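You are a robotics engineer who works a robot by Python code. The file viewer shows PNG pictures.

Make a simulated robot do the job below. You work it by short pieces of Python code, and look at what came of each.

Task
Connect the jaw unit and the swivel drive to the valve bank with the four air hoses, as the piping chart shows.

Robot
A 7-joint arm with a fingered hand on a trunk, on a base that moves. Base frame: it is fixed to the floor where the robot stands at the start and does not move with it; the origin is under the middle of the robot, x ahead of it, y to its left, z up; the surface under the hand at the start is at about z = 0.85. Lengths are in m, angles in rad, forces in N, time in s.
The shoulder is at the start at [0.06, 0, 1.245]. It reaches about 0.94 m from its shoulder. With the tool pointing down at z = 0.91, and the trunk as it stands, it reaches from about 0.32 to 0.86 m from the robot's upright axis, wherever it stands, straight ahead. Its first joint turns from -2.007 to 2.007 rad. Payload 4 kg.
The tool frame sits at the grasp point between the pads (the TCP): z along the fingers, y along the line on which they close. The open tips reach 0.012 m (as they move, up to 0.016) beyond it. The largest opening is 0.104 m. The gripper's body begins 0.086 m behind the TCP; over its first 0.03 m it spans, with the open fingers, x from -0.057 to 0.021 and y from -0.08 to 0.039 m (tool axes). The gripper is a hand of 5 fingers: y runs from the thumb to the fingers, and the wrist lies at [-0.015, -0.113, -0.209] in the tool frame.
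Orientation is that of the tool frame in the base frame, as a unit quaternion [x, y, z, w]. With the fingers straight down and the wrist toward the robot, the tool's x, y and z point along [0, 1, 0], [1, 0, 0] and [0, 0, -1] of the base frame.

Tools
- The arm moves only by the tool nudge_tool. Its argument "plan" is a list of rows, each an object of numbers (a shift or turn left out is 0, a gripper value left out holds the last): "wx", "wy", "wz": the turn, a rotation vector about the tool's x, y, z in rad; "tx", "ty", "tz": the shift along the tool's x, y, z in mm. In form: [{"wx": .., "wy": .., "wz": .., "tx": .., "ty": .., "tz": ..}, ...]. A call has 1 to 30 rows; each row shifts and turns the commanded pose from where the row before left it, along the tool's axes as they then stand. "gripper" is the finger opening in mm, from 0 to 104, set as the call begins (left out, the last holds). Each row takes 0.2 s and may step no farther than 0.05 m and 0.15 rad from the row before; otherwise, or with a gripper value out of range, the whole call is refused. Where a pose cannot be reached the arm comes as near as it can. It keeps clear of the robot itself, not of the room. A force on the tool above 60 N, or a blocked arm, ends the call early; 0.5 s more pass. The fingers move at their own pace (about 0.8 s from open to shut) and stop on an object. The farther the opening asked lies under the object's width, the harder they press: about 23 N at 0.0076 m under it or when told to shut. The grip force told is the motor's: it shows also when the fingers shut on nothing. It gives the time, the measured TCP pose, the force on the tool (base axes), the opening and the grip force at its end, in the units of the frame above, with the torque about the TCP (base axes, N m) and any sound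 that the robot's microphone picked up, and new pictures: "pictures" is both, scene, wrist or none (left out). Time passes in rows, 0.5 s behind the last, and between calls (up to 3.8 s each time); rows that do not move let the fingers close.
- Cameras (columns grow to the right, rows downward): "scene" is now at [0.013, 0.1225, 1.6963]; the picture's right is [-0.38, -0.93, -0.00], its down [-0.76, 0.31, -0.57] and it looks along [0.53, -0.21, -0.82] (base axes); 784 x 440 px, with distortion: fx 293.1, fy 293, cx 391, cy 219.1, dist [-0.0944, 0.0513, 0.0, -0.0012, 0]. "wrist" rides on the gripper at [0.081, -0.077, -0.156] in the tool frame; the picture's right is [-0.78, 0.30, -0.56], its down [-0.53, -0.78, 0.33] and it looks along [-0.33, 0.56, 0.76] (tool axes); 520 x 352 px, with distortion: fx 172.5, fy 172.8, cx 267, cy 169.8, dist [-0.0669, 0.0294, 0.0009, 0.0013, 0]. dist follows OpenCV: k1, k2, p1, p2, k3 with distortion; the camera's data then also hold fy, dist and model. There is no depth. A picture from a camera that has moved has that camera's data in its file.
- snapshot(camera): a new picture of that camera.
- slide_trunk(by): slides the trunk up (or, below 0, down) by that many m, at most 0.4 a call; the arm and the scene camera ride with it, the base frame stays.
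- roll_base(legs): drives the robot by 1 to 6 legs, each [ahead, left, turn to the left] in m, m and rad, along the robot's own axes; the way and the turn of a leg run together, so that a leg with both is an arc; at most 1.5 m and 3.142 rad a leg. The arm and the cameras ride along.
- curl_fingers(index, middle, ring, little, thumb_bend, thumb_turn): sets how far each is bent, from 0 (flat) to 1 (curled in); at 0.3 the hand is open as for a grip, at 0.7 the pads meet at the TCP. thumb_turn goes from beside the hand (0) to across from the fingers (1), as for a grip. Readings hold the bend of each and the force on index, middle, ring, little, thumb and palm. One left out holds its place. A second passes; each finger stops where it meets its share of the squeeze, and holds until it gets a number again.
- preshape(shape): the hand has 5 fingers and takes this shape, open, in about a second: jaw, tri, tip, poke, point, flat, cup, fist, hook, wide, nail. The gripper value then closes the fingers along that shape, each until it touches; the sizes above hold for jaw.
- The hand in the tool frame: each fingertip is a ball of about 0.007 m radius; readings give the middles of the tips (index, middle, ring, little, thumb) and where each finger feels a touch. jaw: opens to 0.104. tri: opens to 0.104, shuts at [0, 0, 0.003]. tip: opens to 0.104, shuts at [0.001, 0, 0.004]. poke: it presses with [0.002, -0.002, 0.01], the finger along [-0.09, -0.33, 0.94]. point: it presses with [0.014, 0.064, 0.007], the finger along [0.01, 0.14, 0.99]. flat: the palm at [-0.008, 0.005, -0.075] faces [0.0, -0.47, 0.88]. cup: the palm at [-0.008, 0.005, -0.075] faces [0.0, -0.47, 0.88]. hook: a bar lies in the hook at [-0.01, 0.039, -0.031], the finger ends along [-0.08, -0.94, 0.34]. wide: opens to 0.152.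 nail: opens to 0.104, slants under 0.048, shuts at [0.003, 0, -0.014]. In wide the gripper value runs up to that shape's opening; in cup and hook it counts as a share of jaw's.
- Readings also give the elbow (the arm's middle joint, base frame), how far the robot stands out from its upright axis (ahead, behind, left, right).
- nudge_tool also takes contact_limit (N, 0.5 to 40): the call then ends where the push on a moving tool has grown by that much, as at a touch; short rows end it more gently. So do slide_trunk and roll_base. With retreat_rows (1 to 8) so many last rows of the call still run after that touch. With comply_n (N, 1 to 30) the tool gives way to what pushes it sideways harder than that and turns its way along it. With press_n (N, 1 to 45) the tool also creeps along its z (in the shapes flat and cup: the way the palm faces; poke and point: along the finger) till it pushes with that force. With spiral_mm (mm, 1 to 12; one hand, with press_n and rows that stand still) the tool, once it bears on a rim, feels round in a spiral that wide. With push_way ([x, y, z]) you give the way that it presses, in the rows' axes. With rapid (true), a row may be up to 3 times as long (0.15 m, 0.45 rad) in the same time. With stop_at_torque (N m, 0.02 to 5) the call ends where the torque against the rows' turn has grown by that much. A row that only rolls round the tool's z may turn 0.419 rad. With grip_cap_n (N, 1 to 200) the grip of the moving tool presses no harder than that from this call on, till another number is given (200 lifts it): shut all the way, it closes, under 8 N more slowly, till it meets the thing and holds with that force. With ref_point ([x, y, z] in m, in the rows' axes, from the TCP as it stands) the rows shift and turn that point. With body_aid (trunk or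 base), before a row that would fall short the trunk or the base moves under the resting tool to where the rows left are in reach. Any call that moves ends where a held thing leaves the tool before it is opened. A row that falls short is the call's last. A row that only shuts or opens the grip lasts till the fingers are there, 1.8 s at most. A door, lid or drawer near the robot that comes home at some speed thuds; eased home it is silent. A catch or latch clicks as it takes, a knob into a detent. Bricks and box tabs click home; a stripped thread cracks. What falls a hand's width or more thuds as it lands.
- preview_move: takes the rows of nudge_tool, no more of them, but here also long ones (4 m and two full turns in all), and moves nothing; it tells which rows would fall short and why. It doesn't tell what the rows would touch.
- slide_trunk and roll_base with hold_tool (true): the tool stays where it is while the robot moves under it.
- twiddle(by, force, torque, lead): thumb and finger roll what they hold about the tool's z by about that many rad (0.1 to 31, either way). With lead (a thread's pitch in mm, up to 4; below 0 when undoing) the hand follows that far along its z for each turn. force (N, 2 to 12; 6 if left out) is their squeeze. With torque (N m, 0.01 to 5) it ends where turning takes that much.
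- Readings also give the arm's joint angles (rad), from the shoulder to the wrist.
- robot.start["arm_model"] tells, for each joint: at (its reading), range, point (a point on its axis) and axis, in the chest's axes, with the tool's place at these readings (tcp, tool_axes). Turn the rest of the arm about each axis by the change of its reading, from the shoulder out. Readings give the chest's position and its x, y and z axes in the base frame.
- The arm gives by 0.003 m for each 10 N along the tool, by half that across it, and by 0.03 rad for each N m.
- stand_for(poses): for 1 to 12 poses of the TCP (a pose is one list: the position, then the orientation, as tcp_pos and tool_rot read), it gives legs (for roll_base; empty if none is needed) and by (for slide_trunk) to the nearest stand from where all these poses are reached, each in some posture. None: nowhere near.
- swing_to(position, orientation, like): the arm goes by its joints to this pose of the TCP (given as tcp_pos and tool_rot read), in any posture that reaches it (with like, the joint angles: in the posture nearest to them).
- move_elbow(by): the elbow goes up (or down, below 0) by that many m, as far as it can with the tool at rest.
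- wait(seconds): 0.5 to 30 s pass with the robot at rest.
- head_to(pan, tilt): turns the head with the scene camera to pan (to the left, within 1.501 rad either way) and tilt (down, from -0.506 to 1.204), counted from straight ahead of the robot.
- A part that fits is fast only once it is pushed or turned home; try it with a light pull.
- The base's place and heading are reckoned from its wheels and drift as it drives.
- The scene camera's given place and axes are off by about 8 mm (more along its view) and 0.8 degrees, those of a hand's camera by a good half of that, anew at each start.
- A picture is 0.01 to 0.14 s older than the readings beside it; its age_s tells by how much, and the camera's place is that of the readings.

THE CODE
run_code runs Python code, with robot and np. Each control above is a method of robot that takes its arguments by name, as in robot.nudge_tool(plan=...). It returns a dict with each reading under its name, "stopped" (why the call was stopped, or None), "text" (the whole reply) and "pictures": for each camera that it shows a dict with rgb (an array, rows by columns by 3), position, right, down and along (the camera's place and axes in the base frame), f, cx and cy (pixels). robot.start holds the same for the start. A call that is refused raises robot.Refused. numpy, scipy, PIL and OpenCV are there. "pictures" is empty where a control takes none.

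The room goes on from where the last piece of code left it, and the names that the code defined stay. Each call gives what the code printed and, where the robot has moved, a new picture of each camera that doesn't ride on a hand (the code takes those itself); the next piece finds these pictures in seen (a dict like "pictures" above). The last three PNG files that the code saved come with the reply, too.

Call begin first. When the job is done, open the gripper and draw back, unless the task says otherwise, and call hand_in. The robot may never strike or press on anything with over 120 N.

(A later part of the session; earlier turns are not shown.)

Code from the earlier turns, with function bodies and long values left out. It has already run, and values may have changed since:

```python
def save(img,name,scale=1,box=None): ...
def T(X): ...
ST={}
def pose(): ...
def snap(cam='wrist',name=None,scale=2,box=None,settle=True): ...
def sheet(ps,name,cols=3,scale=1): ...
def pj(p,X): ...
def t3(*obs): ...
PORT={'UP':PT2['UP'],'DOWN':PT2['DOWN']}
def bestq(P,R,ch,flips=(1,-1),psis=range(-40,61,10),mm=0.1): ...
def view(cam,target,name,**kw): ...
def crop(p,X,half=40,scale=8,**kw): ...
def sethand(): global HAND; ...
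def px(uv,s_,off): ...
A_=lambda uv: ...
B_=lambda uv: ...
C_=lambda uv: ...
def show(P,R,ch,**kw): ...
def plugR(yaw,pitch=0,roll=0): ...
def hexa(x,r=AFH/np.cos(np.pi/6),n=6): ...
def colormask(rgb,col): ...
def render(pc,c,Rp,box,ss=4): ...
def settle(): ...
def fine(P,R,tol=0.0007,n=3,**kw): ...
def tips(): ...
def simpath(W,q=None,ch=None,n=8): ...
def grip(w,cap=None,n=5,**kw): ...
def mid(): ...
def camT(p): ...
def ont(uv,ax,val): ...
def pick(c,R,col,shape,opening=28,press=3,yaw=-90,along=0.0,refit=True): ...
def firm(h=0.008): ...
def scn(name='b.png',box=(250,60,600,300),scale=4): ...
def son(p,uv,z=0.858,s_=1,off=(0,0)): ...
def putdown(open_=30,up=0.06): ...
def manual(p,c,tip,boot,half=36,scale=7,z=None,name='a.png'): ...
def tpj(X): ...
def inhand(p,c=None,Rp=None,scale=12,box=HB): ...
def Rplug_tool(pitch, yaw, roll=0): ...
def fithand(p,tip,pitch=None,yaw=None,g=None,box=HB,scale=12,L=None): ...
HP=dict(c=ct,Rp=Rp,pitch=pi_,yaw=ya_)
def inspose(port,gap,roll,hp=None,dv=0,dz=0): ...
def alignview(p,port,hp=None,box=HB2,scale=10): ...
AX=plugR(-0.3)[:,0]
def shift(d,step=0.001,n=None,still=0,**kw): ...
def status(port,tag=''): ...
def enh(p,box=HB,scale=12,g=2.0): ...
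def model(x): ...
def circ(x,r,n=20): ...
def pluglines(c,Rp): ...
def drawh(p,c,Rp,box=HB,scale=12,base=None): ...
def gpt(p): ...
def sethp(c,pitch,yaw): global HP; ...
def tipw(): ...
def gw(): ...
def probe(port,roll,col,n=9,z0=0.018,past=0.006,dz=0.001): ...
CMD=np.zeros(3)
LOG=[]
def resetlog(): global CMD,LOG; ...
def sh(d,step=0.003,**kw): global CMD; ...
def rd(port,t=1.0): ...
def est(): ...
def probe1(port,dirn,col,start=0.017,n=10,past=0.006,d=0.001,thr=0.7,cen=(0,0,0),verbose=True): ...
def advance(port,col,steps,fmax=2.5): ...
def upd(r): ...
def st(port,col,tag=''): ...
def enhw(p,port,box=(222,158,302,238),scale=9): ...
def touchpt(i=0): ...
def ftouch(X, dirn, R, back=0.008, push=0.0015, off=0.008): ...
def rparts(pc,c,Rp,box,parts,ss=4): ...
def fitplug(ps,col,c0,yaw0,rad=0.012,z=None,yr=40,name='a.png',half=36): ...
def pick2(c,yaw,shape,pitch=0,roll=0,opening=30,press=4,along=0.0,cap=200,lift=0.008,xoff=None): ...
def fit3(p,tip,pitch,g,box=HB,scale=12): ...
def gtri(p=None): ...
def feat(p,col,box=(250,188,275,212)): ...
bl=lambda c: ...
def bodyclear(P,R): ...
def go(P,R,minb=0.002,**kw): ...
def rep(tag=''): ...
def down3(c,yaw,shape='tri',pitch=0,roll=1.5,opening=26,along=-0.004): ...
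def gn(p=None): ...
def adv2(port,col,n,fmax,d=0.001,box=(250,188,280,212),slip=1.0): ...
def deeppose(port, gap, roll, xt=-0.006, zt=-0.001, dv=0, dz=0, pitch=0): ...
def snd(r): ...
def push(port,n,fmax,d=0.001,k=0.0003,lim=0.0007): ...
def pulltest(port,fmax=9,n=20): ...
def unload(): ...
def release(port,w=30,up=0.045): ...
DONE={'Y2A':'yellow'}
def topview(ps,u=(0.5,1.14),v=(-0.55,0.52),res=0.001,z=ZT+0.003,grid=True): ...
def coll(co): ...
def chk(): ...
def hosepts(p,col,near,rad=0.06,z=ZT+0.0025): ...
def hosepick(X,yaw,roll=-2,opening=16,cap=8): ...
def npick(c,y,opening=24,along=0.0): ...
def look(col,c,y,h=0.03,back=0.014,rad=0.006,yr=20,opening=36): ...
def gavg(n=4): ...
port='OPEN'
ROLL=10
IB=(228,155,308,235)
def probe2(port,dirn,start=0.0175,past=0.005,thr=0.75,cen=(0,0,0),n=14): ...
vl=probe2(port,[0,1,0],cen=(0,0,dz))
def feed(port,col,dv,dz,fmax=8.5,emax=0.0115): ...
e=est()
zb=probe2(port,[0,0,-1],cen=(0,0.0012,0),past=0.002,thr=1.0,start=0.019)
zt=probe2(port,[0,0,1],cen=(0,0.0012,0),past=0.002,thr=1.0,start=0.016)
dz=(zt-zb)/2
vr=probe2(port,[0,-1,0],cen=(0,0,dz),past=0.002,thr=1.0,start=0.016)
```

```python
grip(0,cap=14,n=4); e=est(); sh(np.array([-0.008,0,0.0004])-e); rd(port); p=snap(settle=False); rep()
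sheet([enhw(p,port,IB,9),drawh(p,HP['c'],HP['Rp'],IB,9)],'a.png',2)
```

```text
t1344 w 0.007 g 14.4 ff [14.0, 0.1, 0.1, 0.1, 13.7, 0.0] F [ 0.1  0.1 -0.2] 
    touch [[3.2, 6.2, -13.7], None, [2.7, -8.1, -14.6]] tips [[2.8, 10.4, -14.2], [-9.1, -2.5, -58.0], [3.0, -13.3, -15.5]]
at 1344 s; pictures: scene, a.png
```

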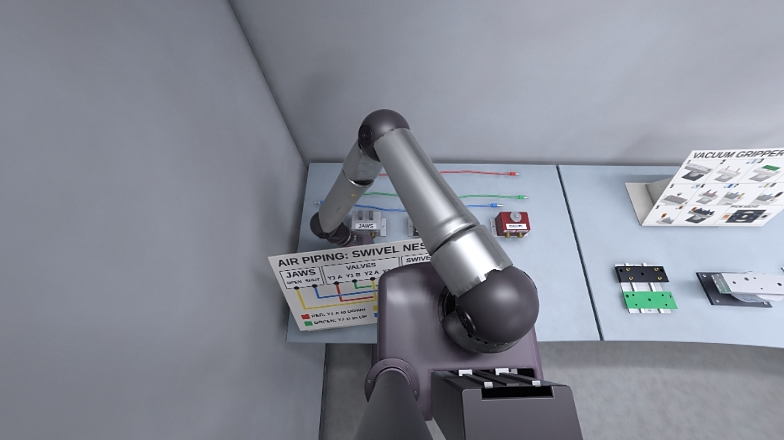

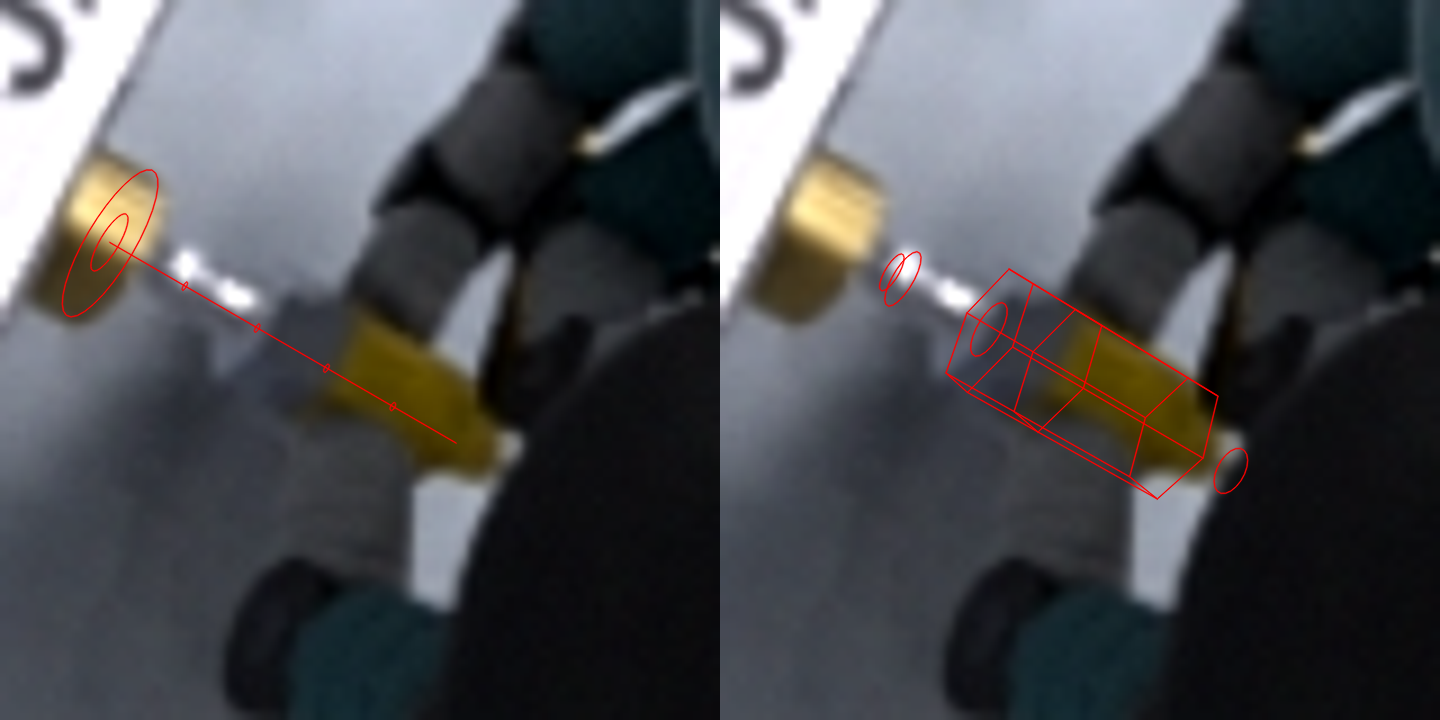

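```python
def probe3(port,dirn,start=0.016,past=0.002,thr=0.9,cen=(0,0,0),n=14):
    dirn=np.array(dirn,float); cen=np.array(cen,float); cen=cen-dirn*(cen@dirn); k_=400 if abs(dirn[2])>0.5 else 1000
    e=est(); sh([min(0,-0.008-e[0]),0,0]); e=est(); sh(np.array([e[0],0,0])+cen+dirn*start-e); F0=rd(port,2.5)
    r=sh([past-est()[0],0,0],step=0.002,contact_limit=2.0); rec=[]
    if r['stopped']: shift([-0.008,0,0]); resetlog(); rd(port); return np.nan
    for k in range(n):
        F=rd(port,1.5)-F0
        if F@dirn>0.35: F=(F+rd(port,1.5)-F0)/2
        rec.append((CMD@dirn,F@dirn))
        if F@dirn>thr or k==n-1: break
        sh(-dirn*0.001)
    off=np.mean(LOG,0)@dirn
    print('  ',' '.join('%.1f:%.2f'%((a+off)*1000,b) for a,b in rec))
    ct=np.mean([a+off+b/k_ for a,b in rec[-2:] if b>0.35] or [np.nan])
    sh(dirn*0.004); e=est(); sh([-0.008-e[0],0,0]); return ct
vl=probe3(port,[0,1,0],cen=(0,0,0.0004)); vr=probe3(port,[0,-1,0],cen=(0,0,0.0004)); dv=(vl-vr)/2; print(vl,vr,dv)
zt=probe3(port,[0,0,1],cen=(0,dv,0)); print(zt); rep()
```

```text
16.0:-0.13 15.0:0.01 14.0:-0.10 13.0:-0.21 12.0:0.79 11.0:1.26
   16.1:-0.02 15.1:0.16 14.1:0.15 13.1:0.05 12.1:0.63 11.1:0.95
0.012510286171239286 0.012370632575682484 6.98267977784009e-05
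   16.0:-0.14 15.0:-0.14 14.0:-0.03 13.0:-0.06 12.0:0.35 11.0:0.97
0.013390371012020582
 t1411 w 0.0075 g 14.4 ff [13.7, 0.1, 0.1, 0.0, 13.4, 0.0] F [ 0.3  1.  -0.1] 
    touch [[3.1, 6.4, -13.9], None, [2.6, -8.1, -13.8]] tips [[4.3, 9.3, -14.0], [-9.1, -2.5, -58.0], [1.9, -12.5, -15.1]]
at 1411 s; pictures: scene
```

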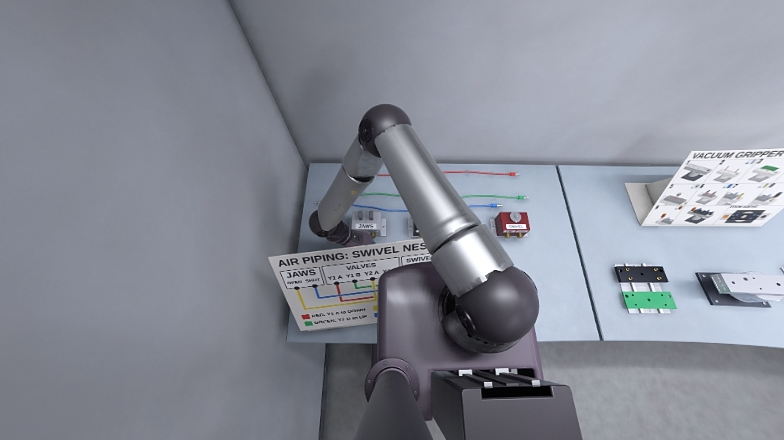

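```python
out=feed(port,'yellow',0.0,0.0003)
```

```text
[-5.  -0.   0.3] F [ 0.2  0.2 -0. ] 0.0075 [ 0.2 -0.2  4.1]
[-3.  -0.   0.3] F [ 0.3 -0.2 -0.4] 0.0075 [ 0.5 -0.4 12.6]
[-2.  -0.   0.3] F [ 0.  -0.2 -0.2] 0.0075 [-0.1  0.3 -6.5]
[-1.   0.   0.2] F [-0.2 -0.8 -0.1] 0.0074 [  0.7   0.3 -12.4]
[ 0.  -0.   0.2] F [-1.3 -0.9  0.4] 0.0074 [  0.2   0.3 -10.6]
[ 1.  -0.   0.2] F [-1.8 -1.6 -0.3] 0.0074 [  0.    0.7 -21.8]
[ 2.  -0.   0.3] F [-3.5 -1.2 -0.2] 0.0074 [ -0.    0.9 -21.4]
[ 3.  -0.   0.3] F [-4.2 -0.7  0. ] 0.0074 [ -0.3   1.  -28.4]
at 1423 s; pictures: scene, a.png
```

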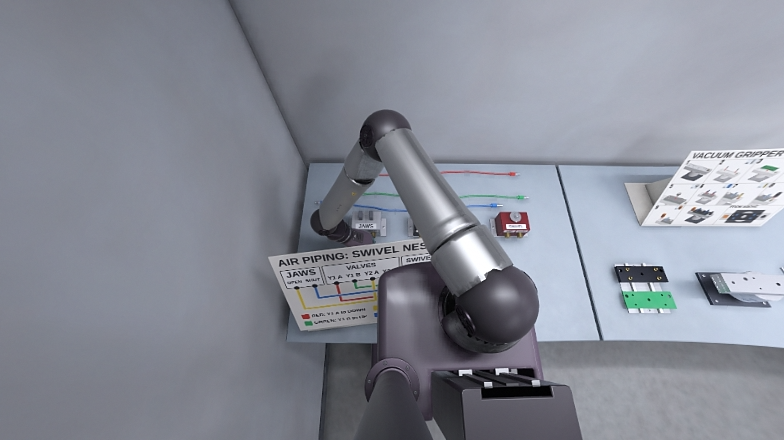

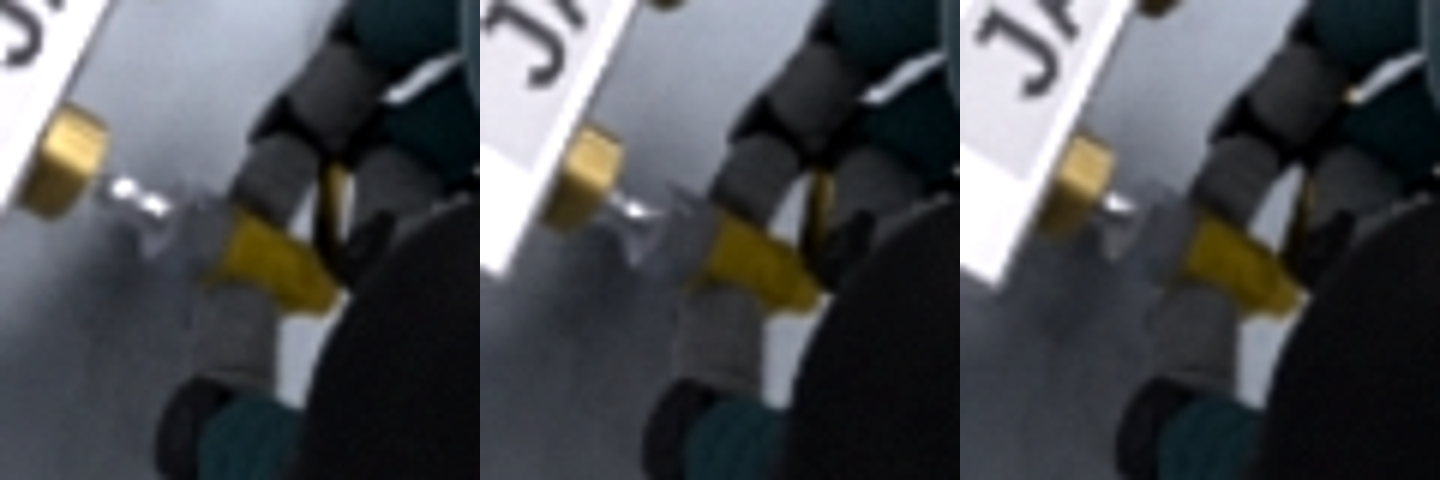

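```python
def feed2(port,col,fmax=9.5,emax=0.011,n=14):
    out=[]; F=T(ST['r']['mean force']); F=np.array(F); u0=est()[0]-CMD[0]
    for k in range(n):
        lat=np.clip(np.where(np.abs(F)>0.6,F,0)*0.0005,-0.0005,0.0005)*[0,1,1]
        r=sh(AX*0.001+lat,step=0.002); snd(r); F=rd(port,0.7); p=snap(settle=False); out.append(p); f=np.array(ST['r']['fingertips'])*1000; e=est(); e[0]=u0+CMD[0]
        print((e*1000).round(1),'F',F.round(1),ST['r']['gripper_width'],f[[0,4],0].round(1))
        if -F[0]>fmax or np.linalg.norm(F[1:])>3 or e[0]>emax or ST['r']['gripper_width']<0.004 or abs(f[0,0]-f[4,0])>6: break
    sheet([enh(q_,IB,6) for q_ in (out[0],out[len(out)//2],out[-1])],'a.png',3); return out
sh([0,-0.0005,0]); print(rd(port))
out=feed2(port,'yellow')
```

```text
[-4.4256 -0.6284  0.17  ]
[ 4.  -0.8  0.3] F [-5.2 -0.3  0.1] 0.0074 [3.2 1. ]
[ 5.  -0.8  0.3] F [-6.3 -0.2  0.1] 0.0074 [3.2 1. ]
[ 6.  -0.8  0.3] F [-5.7 -0.5 -0.1] 0.0074 [3.2 1. ]
[ 7.  -0.8  0.3] F [-6.8 -0.3 -0. ] 0.0074 [3.2 1. ]
[ 8.  -0.8  0.3] F [-7.2 -0.5 -0.1] 0.0074 [3.2 1. ]
[ 9.  -0.8  0.3] F [-8.1  0.1 -0.6] 0.0074 [3.2 1. ]
[10.  -0.8  0.3] F [-8.9 -0.3 -0.2] 0.0074 [3.2 1. ]
[11.  -0.8  0.3] F [-9.6 -0.4  0.4] 0.0074 [3.2 1. ]
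at 1433 s; pictures: scene, a.png
```

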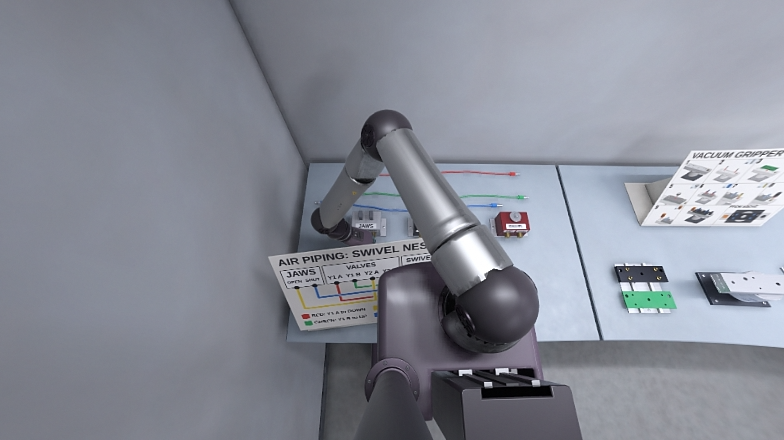

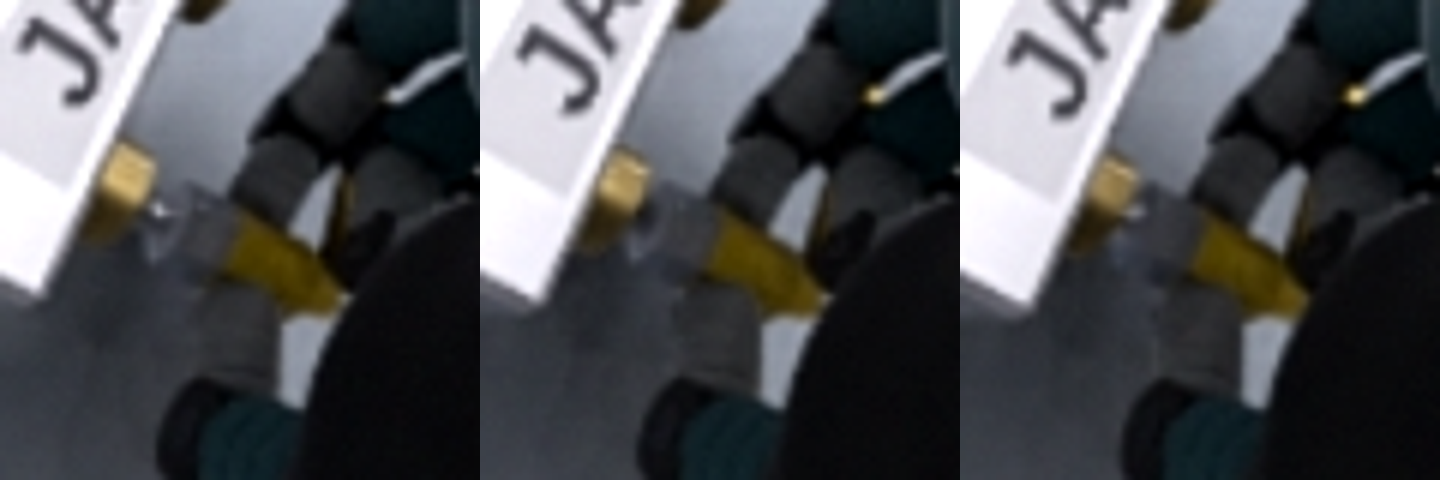

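```python
out=feed2(port,'yellow',fmax=11.5,emax=0.02,n=4)
def backoff(port):
    for k in range(8):
        F=T(ST['r']['mean force'])
        if F[0]>-1.2: break
        sh(AX*np.clip(F[0]*0.00045,-0.003,-0.0006),step=0.0015); F=rd(port,0.6)
    print('unloaded',F.round(1))
backoff(port)
def regrip(port,roll,col):
    grip(28,cap=200); P0,R0=pose(); go(P0+R0@[-0.004,0,-0.05],R0,step=0.006)
    upd(robot.preshape(shape='tri')); grip(30); sethand()
    P,R=deeppose(port,0.005,roll); go(P+R@[0,0,-0.032],R,step=0.008); pa=snap('wrist','w.png',2)
    save(enhw(pa,port,(212,158,292,238),9),'a.png'); return pa
pa=regrip(port,ROLL,'yellow')
```

```text
[11.8 -0.8  0.3] F [-11.   -0.4  -0.2] 0.0073 [3.2 1. ]
[12.8 -0.8  0.3] F [-12.    0.7   0.1] 0.0072 [3.2 1. ]
unloaded [ 0.2  2.6 -0.2]
P [0.7532 0.2554 0.9228] err 0.0015 0.000 q [-0.44  1.48  0.56  1.56  1.97 -1.02  0.17] psi 38 clr 0.069 F [-0.3 -0.7 -0.5] g 0.2 0.0283  []
P [0.7576 0.2556 0.9167] err 0.0010 0.006 q [-0.47  1.48  0.53  1.57  1.92 -0.99  0.2 ] psi 37 clr 0.061 F [-0.5  0.1 -0.6] g 0.0 0.0283  []
at 1448 s; pictures: scene, w.png, a.png
```

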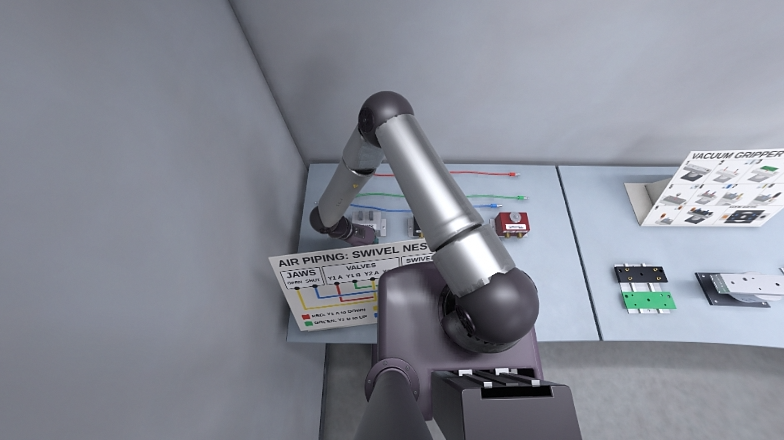

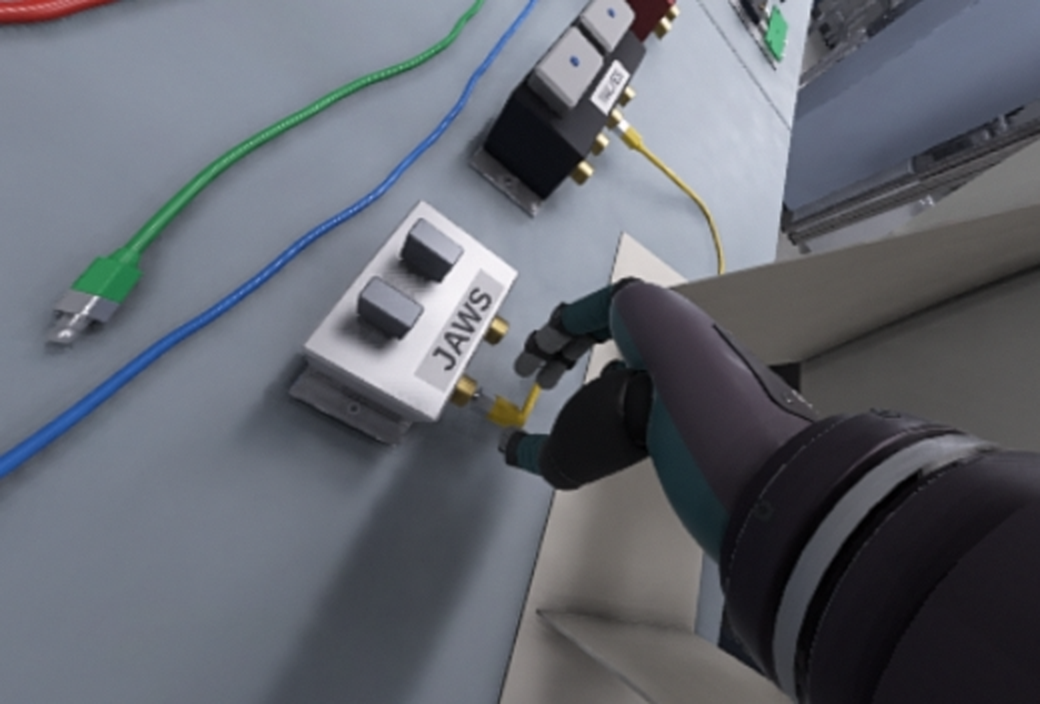

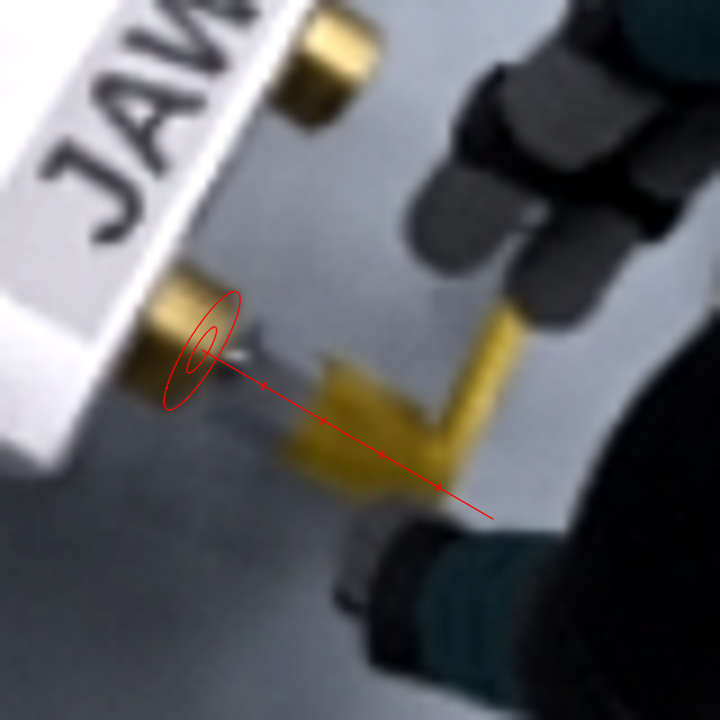

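```python
def deepgrip(port,roll,gap,xt=-0.005,dv=0,dz=0):
    P,R=deeppose(port,gap,roll,xt=xt,dv=dv,dz=dz)
    go(P,R,step=0.004,contact_limit=3); fine(P,R,tol=0.001); pb=snap(settle=False)
    grip(0,cap=8,n=6); rep('soft'); grip(0,cap=200,n=6); rep('firm'); p=snap(settle=False)
    sheet([enhw(pb,port,(222,158,302,238),8),enh(p,(222,158,302,238),8)],'b.png',2)
deepgrip(port,ROLL,0.0065,-0.004)
unload()
out=push(port,24,27)
sheet([enh(p,(222,158,302,238),6) for p in (out[0],out[len(out)//2],out[-1])],'a.png',3)
```

```text
P [0.7611 0.2634 0.8853] err 0.0028 0.006 q [-0.48  1.57  0.52  1.47  1.91 -0.99  0.18] psi 37 clr 0.068 F [-0.8 -0.3 -0.5] g 0.0 0.0283  []
soft t1454 w 0.0103 g 8.2 ff [3.4, 3.1, 0.1, 0.1, 7.8, 0.1] F [0.1 0.4 0. ] 
    touch [[8.0, 4.6, 3.0], [-8.0, 5.9, 2.8], [0.2, -9.5, 3.0]] tips [[9.5, 9.8, 4.0], [-9.1, 11.4, 4.5], [-0.9, -13.9, 3.4]]
firm t1456 w 0.0072 g 23.3 ff [10.1, 11.6, 0.0, 0.0, 23.0, 0.1] F [ 0.7  0.9 -0.2] 
    touch [[7.1, 4.8, 2.5], [-8.7, 6.1, 3.4], [0.5, -8.4, 2.9]] tips [[8.0, 9.7, 3.8], [-8.1, 10.3, 4.3], [0.3, -13.0, 3.7]]
unloaded [ 0.7  0.9 -0.2]
[-25.1   0.1  -0.4] F [-1.1  0.9  0.8] Tq [0.01 0.01 0.01] g 22.5 0.0073 [10.3, 11.6] 23.3 x [ 8.  -8.1 -1. ]  
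[-24.7   0.2  -0.3] F [-3.7  0.3  0.4] Tq [-0.02  0.    0.02] g 22.8 0.0072 [10.3, 11.7] 23.3 x [ 8.  -8.1 -1. ]  
[-23.   -1.   -1.8] F [-5.1  0.4  0.5] Tq [ 0.   -0.01  0.05] g 23.2 0.0072 [10.6, 11.9] 23.2 x [ 8.  -8.1 -1. ]  
[-23.   -1.1  -1.9] F [-6.1  0.7  0.1] Tq [-0.   -0.02  0.  ] g 23.1 0.0072 [10.6, 11.8] 23.5 x [ 8.  -8.1 -1. ]  
[-22.7  -1.2  -1.9] F [-7.1  0.3  0.1] Tq [0.01 0.01 0.03] g 23.1 0.0072 [10.5, 11.9] 23.4 x [ 8.  -8.1 -2.2]  
[-24.   -2.5  -2.7] F [-9.   0.2  0.1] Tq [-0.01 -0.   -0.01] g 23.5 0.0072 [10.5, 12.0] 23.2 x [ 8.  -8.1 -2.2]  
[-23.8  -2.6  -2.8] F [-10.9   0.    0.2] Tq [0. 0. 0.] g 23.1 0.0072 [10.4, 12.0] 23.5 x [ 6.8 -8.1 -2.2]  
[-23.7  -2.7  -2.9] F [-10.6   0.2  -0.2] Tq [-0.02 -0.02 -0.01] g 23.0 0.0072 [10.5, 12.0] 23.4 x [ 6.8 -8.1 -2.2]  
[-23.4  -2.8  -3. ] F [-12.    0.2   0.4] Tq [-0.02 -0.01 -0.02] g 23.1 0.0072 [10.4, 12.0] 23.6 x [ 6.6 -8.1 -2.9]  
[-21.8  -1.   -2.8] F [-13.3   0.2   0.6] Tq [ 0.02  0.01 -0.04] g 22.6 0.0071 [10.5, 11.8] 23.8 x [ 6.6 -8.1 -3.2]  
[-21.7  -0.9  -2.5] F [-14.2  -0.7   0. ] Tq [-0.02 -0.01 -0.04] g 23.0 0.0071 [11.2, 12.1] 23.0 x [ 6.6 -8.1 -3.2]  
[-22.4  -1.6  -3.2] F [-15.3  -0.9  -0.1] Tq [-0.01  0.01 -0.06] g 23.4 0.0071 [11.4, 12.1] 23.1 x [ 6.6 -9.1 -3.2]  
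[-21.9  -1.8  -3.1] F [-16.8   0.1  -0.1] Tq [-0.01  0.05 -0.08] g 22.7 0.0071 [10.8, 12.0] 23.4 x [ 6.6 -9.1 -3.4]  
[-20.4  -2.2  -2.7] F [-17.    0.3  -0. ] Tq [ 0.01 -0.03 -0.06] g 22.9 0.0074 [10.2, 11.9] 23.8 x [ 6.6 -9.4 -3.4]  
[-19.4  -1.2  -3.5] F [-17.2   0.4  -0.3] Tq [-0.04  0.01  0.02] g 22.7 0.0071 [10.2, 10.8] 22.7 x [  6.6 -10.9  -4.6]  
[-19.2  -1.1  -3.2] F [-17.5   0.2  -0.1] Tq [ 0.02  0.04 -0.05] g 22.9 0.0063 [10.4, 10.8] 22.7 x [  6.6 -10.9  -5.6]  
[-19.   -2.1  -2.4] F [-18.7   0.2   0.4] Tq [-0.02  0.03 -0.02] g 22.5 0.0067 [10.6, 10.9] 23.5 x [  6.6 -10.9  -5.4]  
[-18.5  -2.2  -2.2] F [-19.6  -0.2  -0.4] Tq [ 0.05  0.06 -0.04] g 22.8 0.0067 [10.7, 11.1] 23.2 x [  6.6 -10.9  -5.4]  
[-17.3  -1.5  -2.9] F [-20.3  -0.1  -0. ] Tq [ 0.02  0.05 -0.11] g 23.1 0.0067 [10.5, 10.9] 23.5 x [  6.6 -10.9  -6.3]  
[-16.3  -1.3  -2.3] F [-20.6   0.5   0. ] Tq [-0.01  0.05 -0.09] g 22.8 0.0067 [10.3, 11.0] 23.1 x [  6.6 -10.9  -6.3]  
[-15.9  -1.3  -2.3] F [-21.3   0.1  -0.1] Tq [-0.03  0.05 -0.07] g 23.5 0.0066 [10.3, 11.2] 23.0 x [  6.6 -10.9  -7.8]  
[-15.5  -2.7  -2. ] F [-22.3   0.2  -0.2] Tq [-0.02  0.04 -0.1 ] g 23.0 0.0065 [10.2, 11.0] 23.0 x [  6.6 -10.9  -7.8]  
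[-14.1  -1.3  -2.4] F [-22.4   0.1  -0.3] Tq [ 0.    0.07 -0.09] g 22.8 0.0065 [10.1, 10.9] 22.9 x [  6.6 -10.9  -8.9]  
[-13.7  -1.2  -2.4] F [-22.9   0.3   0. ] Tq [-0.    0.03 -0.1 ] g 22.3 0.0065 [9.9, 11.0] 22.9 x [  6.6 -10.9  -8.9]
at 1477 s; pictures: scene, b.png, a.png
```

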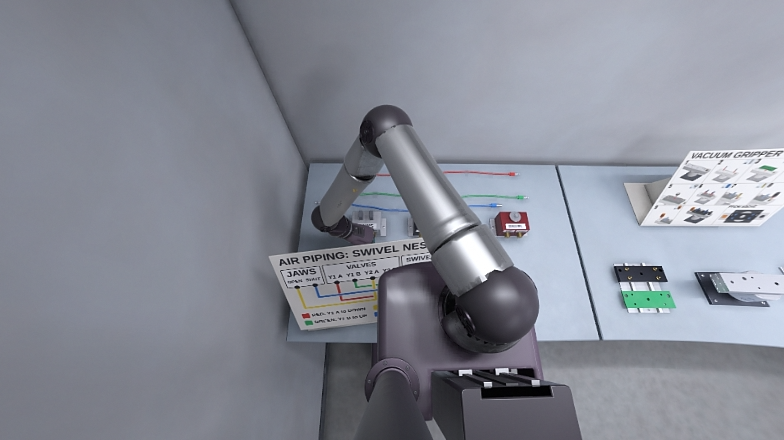

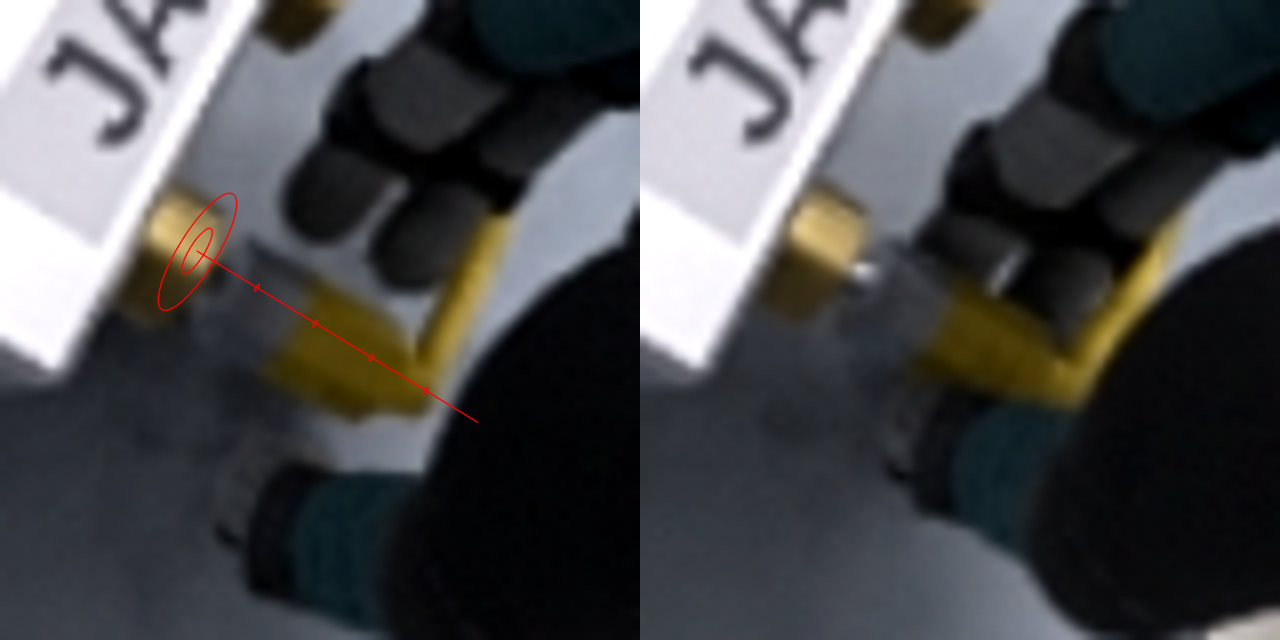

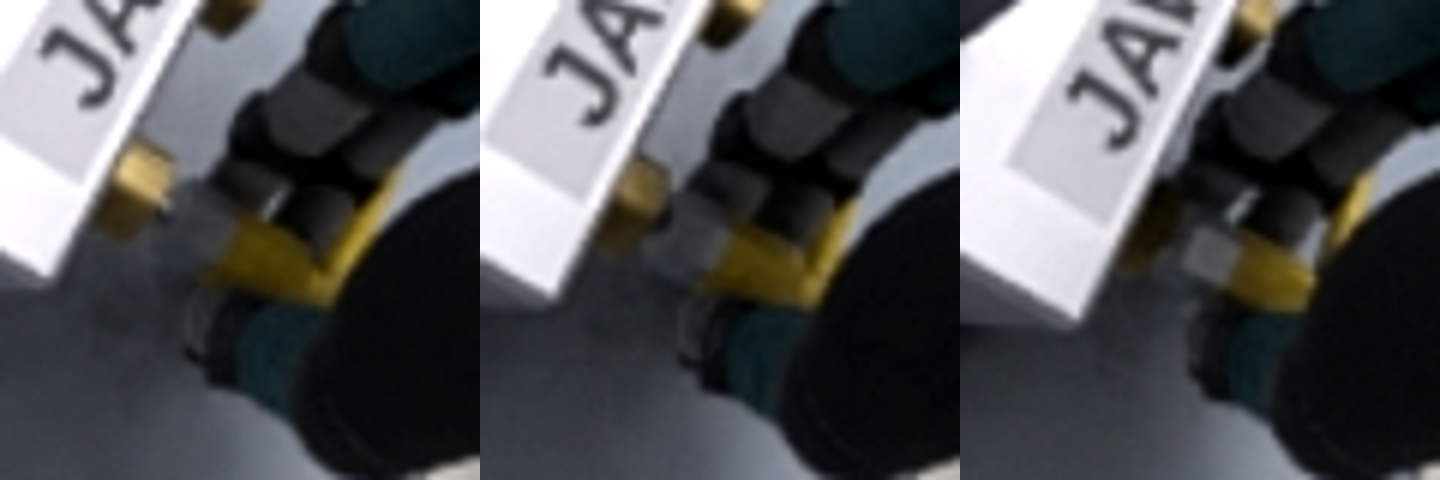

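```python
for k in range(10):
    F=T(ST['r']['mean force'])
    if F[0]>-1.2: break
    r=shift(AX*np.clip(F[0]*0.00045,-0.003,-0.0006),step=0.0015,still=3); snd(r)
rep(); grip(30); P0,R0=pose(); shift([-0.012,0,0],step=0.003); pa=snap(); 
P,R=deeppose(port,0.003,ROLL); go(P+R@[0,0,-0.032]+[-0.02,0,0],R,step=0.006); pb=snap()
X=PORT[port]+[-0.015,0,0]
sheet([enhw(q_,port,tuple(np.r_[np.round(pj(q_,X)[0]).astype(int)-32,np.round(pj(q_,X)[0]).astype(int)+32]),10) for q_ in (pa,pb)],'a.png',2)
```

```text
t1484 w 0.006 g 22.9 ff [10.0, 11.2, 0.0, 0.1, 21.9, 0.0] F [1.2 0.8 0.1] 
    touch [[7.1, 5.0, 2.8], [-12.1, 6.2, 2.7], [-7.2, -8.0, 2.1]] tips [[7.1, 10.3, 4.2], [-10.9, 10.9, 3.9], [-7.7, -12.2, 1.7]]
P [0.7397 0.2544 0.9157] err 0.0025 0.003 q [-0.48  1.48  0.54  1.61  1.9  -0.98  0.26] psi 38 clr 0.046 F [-1.6 -0.9 -0.1] g 0.1 0.0318  []
at 1490 s; pictures: scene, a.png
```

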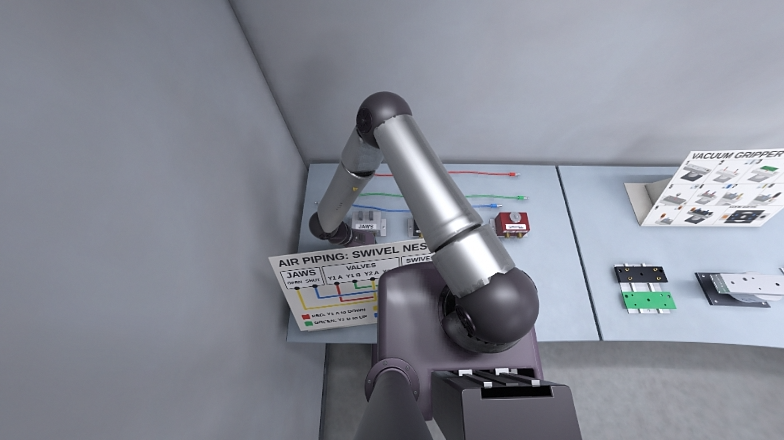

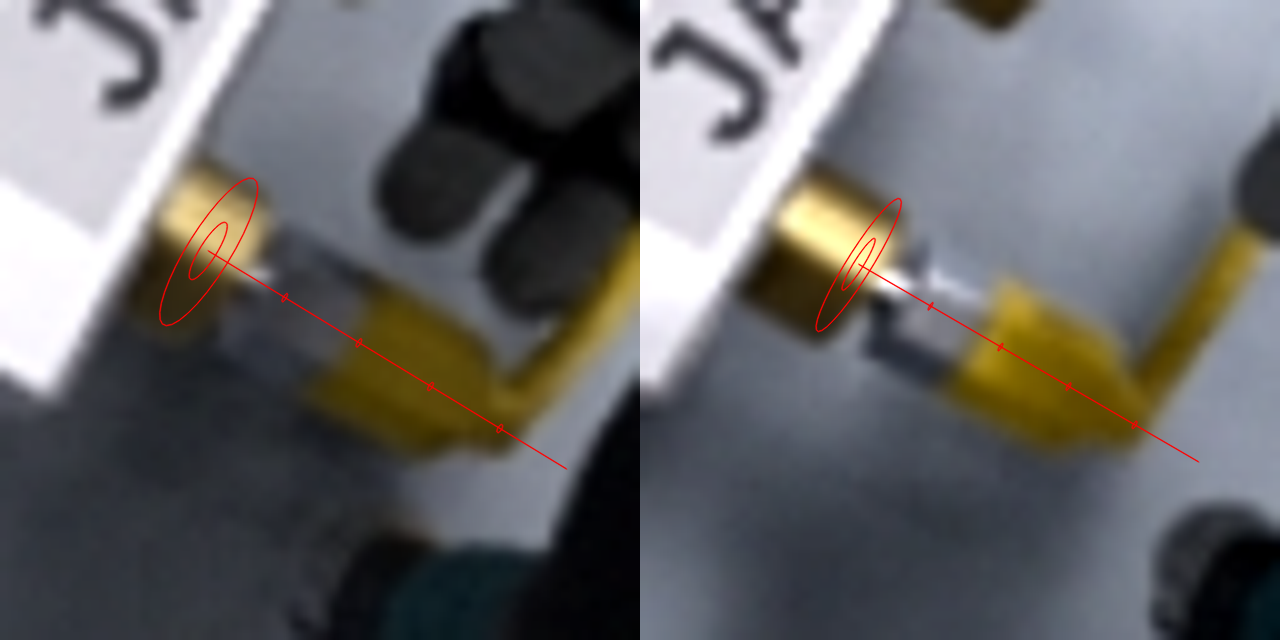

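```python
upd(robot.preshape(shape='tri')); grip(30); sethand()
P,R=deeppose(port,0.0065,ROLL,xt=-0.0075); go(P+R@[0,0,-0.03],R,step=0.008)
deepgrip(port,ROLL,0.0065,-0.0075,dz=-0.001)
```

```text
P [0.7561 0.2569 0.9144] err 0.0012 0.007 q [-0.46  1.49  0.54  1.57  1.91 -1.    0.21] psi 38 clr 0.062 F [ 0.  -0.5  0.2] g 0.1 0.0308  []
P [0.7548 0.2644 0.8833] err 0.0028 0.006 q [-0.49  1.57  0.53  1.48  1.9  -1.    0.19] psi 38 clr 0.064 F [ 0.7 -1.1  0.5] g 0.0 0.0314  []
soft t1503 w 0.0046 g 7.5 ff [4.6, 5.2, 0.1, 0.0, 8.7, 0.0] F [-0.1 -0.7  0.2] 
    touch [[8.8, 2.1, 4.5], [-5.2, 2.0, 3.5], [-0.4, -12.4, 3.2]] tips [[8.6, 6.2, 5.2], [-8.0, 6.3, 5.0], [-0.2, -17.1, 2.5]]
firm t1505 w 0.0024 g 23.1 ff [18.3, 16.8, 0.0, 0.0, 25.2, 0.0] F [-0.7 -0.8 -0. ] 
    touch [[2.2, 3.1, 3.3], [-5.2, 2.2, 2.7], [0.1, -11.6, 3.4]] tips [[1.5, 6.0, 3.6], [-7.3, 4.2, 3.6], [-0.2, -17.1, 2.5]]
at 1505 s; pictures: scene, b.png
```

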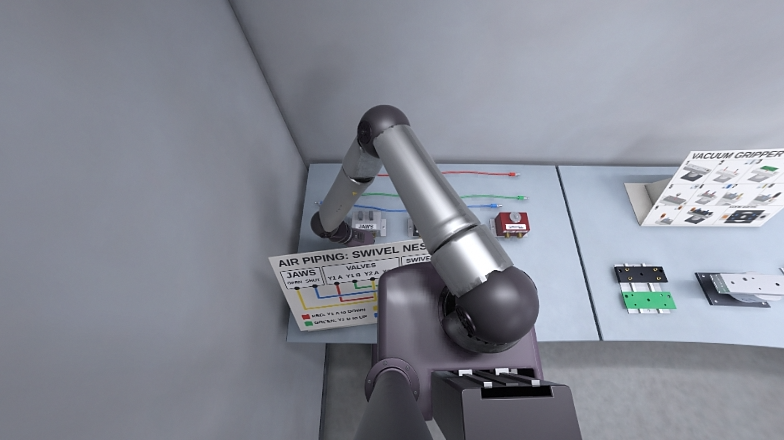

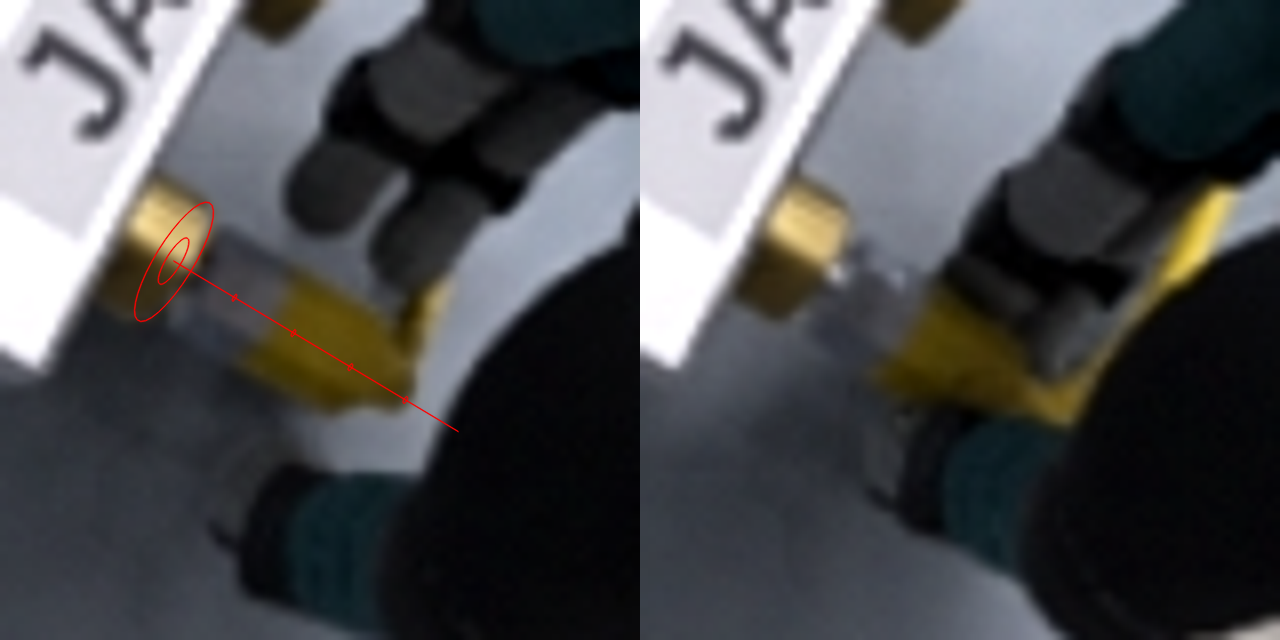

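```python
out=push(port,22,27)
sheet([enh(p,(222,158,302,238),6) for p in (out[0],out[len(out)//2],out[-1])],'a.png',3)
```

```text
[-28.1  -2.   -2.9] F [-2.1 -1.1  0. ] Tq [ 0.02 -0.02  0.03] g 23.0 0.0024 [17.9, 17.6] 25.2 x [ 1.5 -7.3 -0.2]  
[-28.   -2.1  -2.9] F [-4.  -0.6 -0.1] Tq [-0.04 -0.03  0.05] g 23.4 0.0024 [17.4, 18.3] 25.3 x [ 1.5 -7.3 -0.2]  
[-27.9  -2.1  -2.9] F [-6.9 -0.5  0.2] Tq [0.03 0.   0.05] g 23.3 0.0024 [16.9, 19.5] 25.4 x [ 1.5 -7.3 -0.2]  
[-27.6  -2.1  -3. ] F [-7.7 -0.5  0.2] Tq [-0.    0.01 -0.03] g 22.5 0.0024 [16.8, 20.3] 25.5 x [ 1.5 -7.3 -0.2]  
[-27.6  -2.1  -3. ] F [-8.3 -0.4 -0.1] Tq [ 0.03 -0.01  0.05] g 22.6 0.0024 [16.8, 20.2] 25.6 x [ 1.5 -7.3 -0.2]  
[-27.4  -2.2  -1.9] F [-9.8 -1.1 -0.1] Tq [-0.01 -0.    0.06] g 22.7 0.0023 [16.7, 21.0] 25.7 x [ 1.5 -7.3 -0.2]  
[-27.1  -2.3  -2.1] F [-11.4  -1.   -0.4] Tq [0.01 0.01 0.04] g 22.6 0.0023 [16.4, 21.7] 25.9 x [ 1.5 -7.3 -0.2]  
[-26.8  -3.5  -1.8] F [-11.7   0.3   0. ] Tq [0.02 0.06 0.01] g 22.7 0.0022 [15.9, 21.9] 26.3 x [ 1.5 -7.3 -1.2]  
[-26.5  -3.5  -2.2] F [-13.4  -0.2  -0.1] Tq [0.   0.02 0.07] g 23.5 0.0022 [16.0, 22.4] 26.3 x [ 1.5 -8.3 -1.2]  
[-27.3  -3.2  -1.9] F [-14.7  -0.4  -0. ] Tq [0.   0.02 0.05] g 23.2 0.0022 [16.2, 22.8] 26.2 x [ 1.5 -8.3 -1.2]  
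[-26.8  -3.2  -2.3] F [-16.   -0.7  -0.1] Tq [0.01 0.03 0.05] g 23.0 0.0022 [16.4, 23.1] 26.3 x [ 1.5 -8.3 -1.2]  
   >> {'heard': 'snap'}
[-21.4  -3.8  -1.9] F [-12.1  -0.7  -0.2] Tq [-0.04  0.02  0.03] g 22.7 0.0022 [16.7, 22.5] 25.8 x [ 1.5 -8.3 -1.2] {'heard': 'snap'}
at 1515 s; pictures: scene, a.png
```

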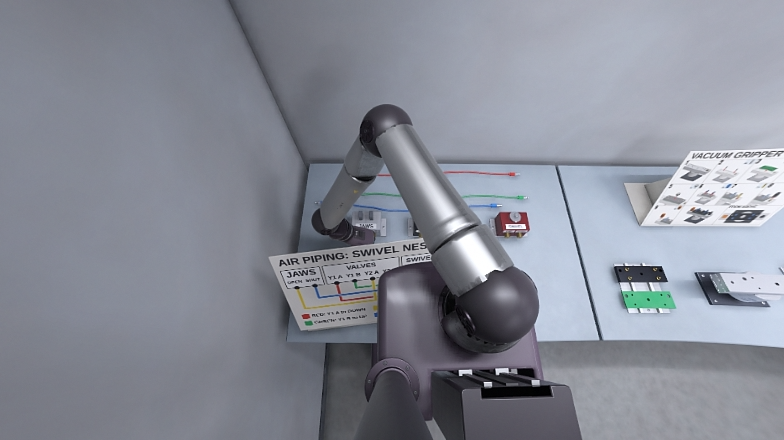

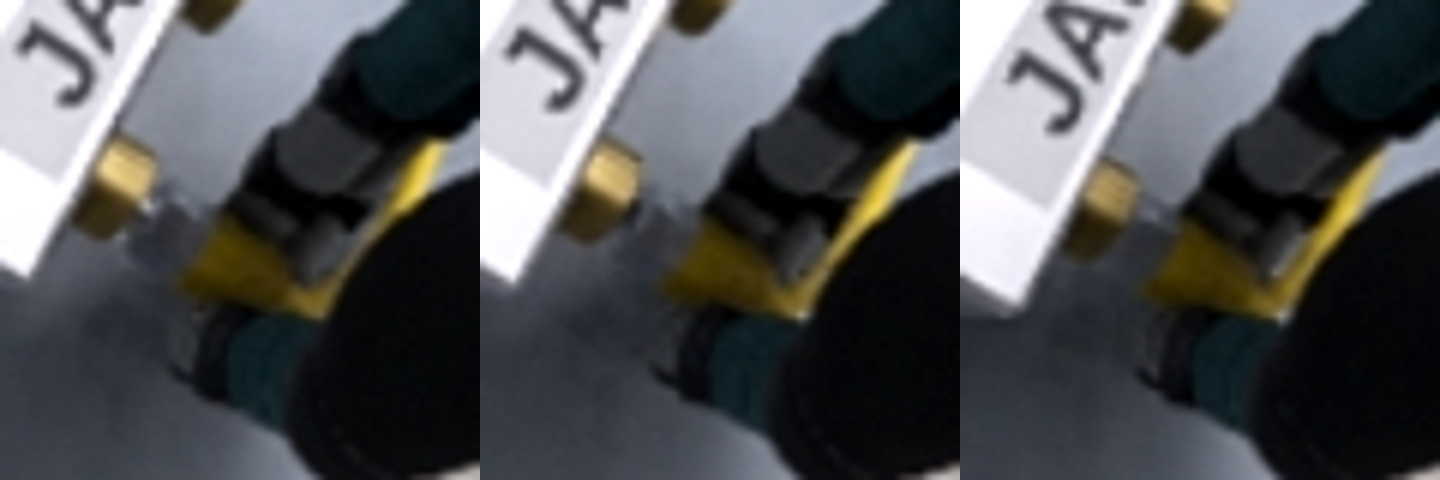

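```python
def finish(port,col,fp=7):
    o2=pulltest(port,fp,14); unload(); grip(30); P0,R0=pose(); go(P0+R0@[0,0,-0.035]+[-0.012,0,0],R0,step=0.006); p=snap('wrist','w.png',2)
    X=PORT[port]+[-0.015,0,0]; sheet([crop(q_,X,32,9)[0] for q_ in (o2[-1],p)],'a.png',2); DONE[port]=col; return p
p=finish(port,'yellow')
```

```text
[-21.7  -3.9  -1.7] F [-8.8 -0.3 -0.2] 0.0022 
[-23.1  -3.1  -2.4] F [-3.9 -0.3 -0. ] 0.0022 
[-23.4  -3.1  -2.4] F [-1.3  0.4  0.2] 0.0022 
[-24.3  -3.8  -1.1] F [2.  0.  0.3] 0.0022 
[-24.5  -3.7  -1.1] F [ 5.  0. -0.] 0.0022 
[-24.7  -3.7  -1.3] F [ 6.9 -0.   0. ] 0.0022 
[-24.2  -4.4  -1.1] F [ 9.   0.  -0.1] 0.0022 
unloaded [-0.9 -0.6  0.1]
P [0.7469 0.2526 0.92  ] err 0.0006 0.002 q [-0.46  1.48  0.55  1.61  1.9  -1.    0.24] psi 38 clr 0.054 F [ 0.1  0.3 -0.3] g 0.1 0.0314  []
at 1533 s; pictures: scene, w.png, a.png
```

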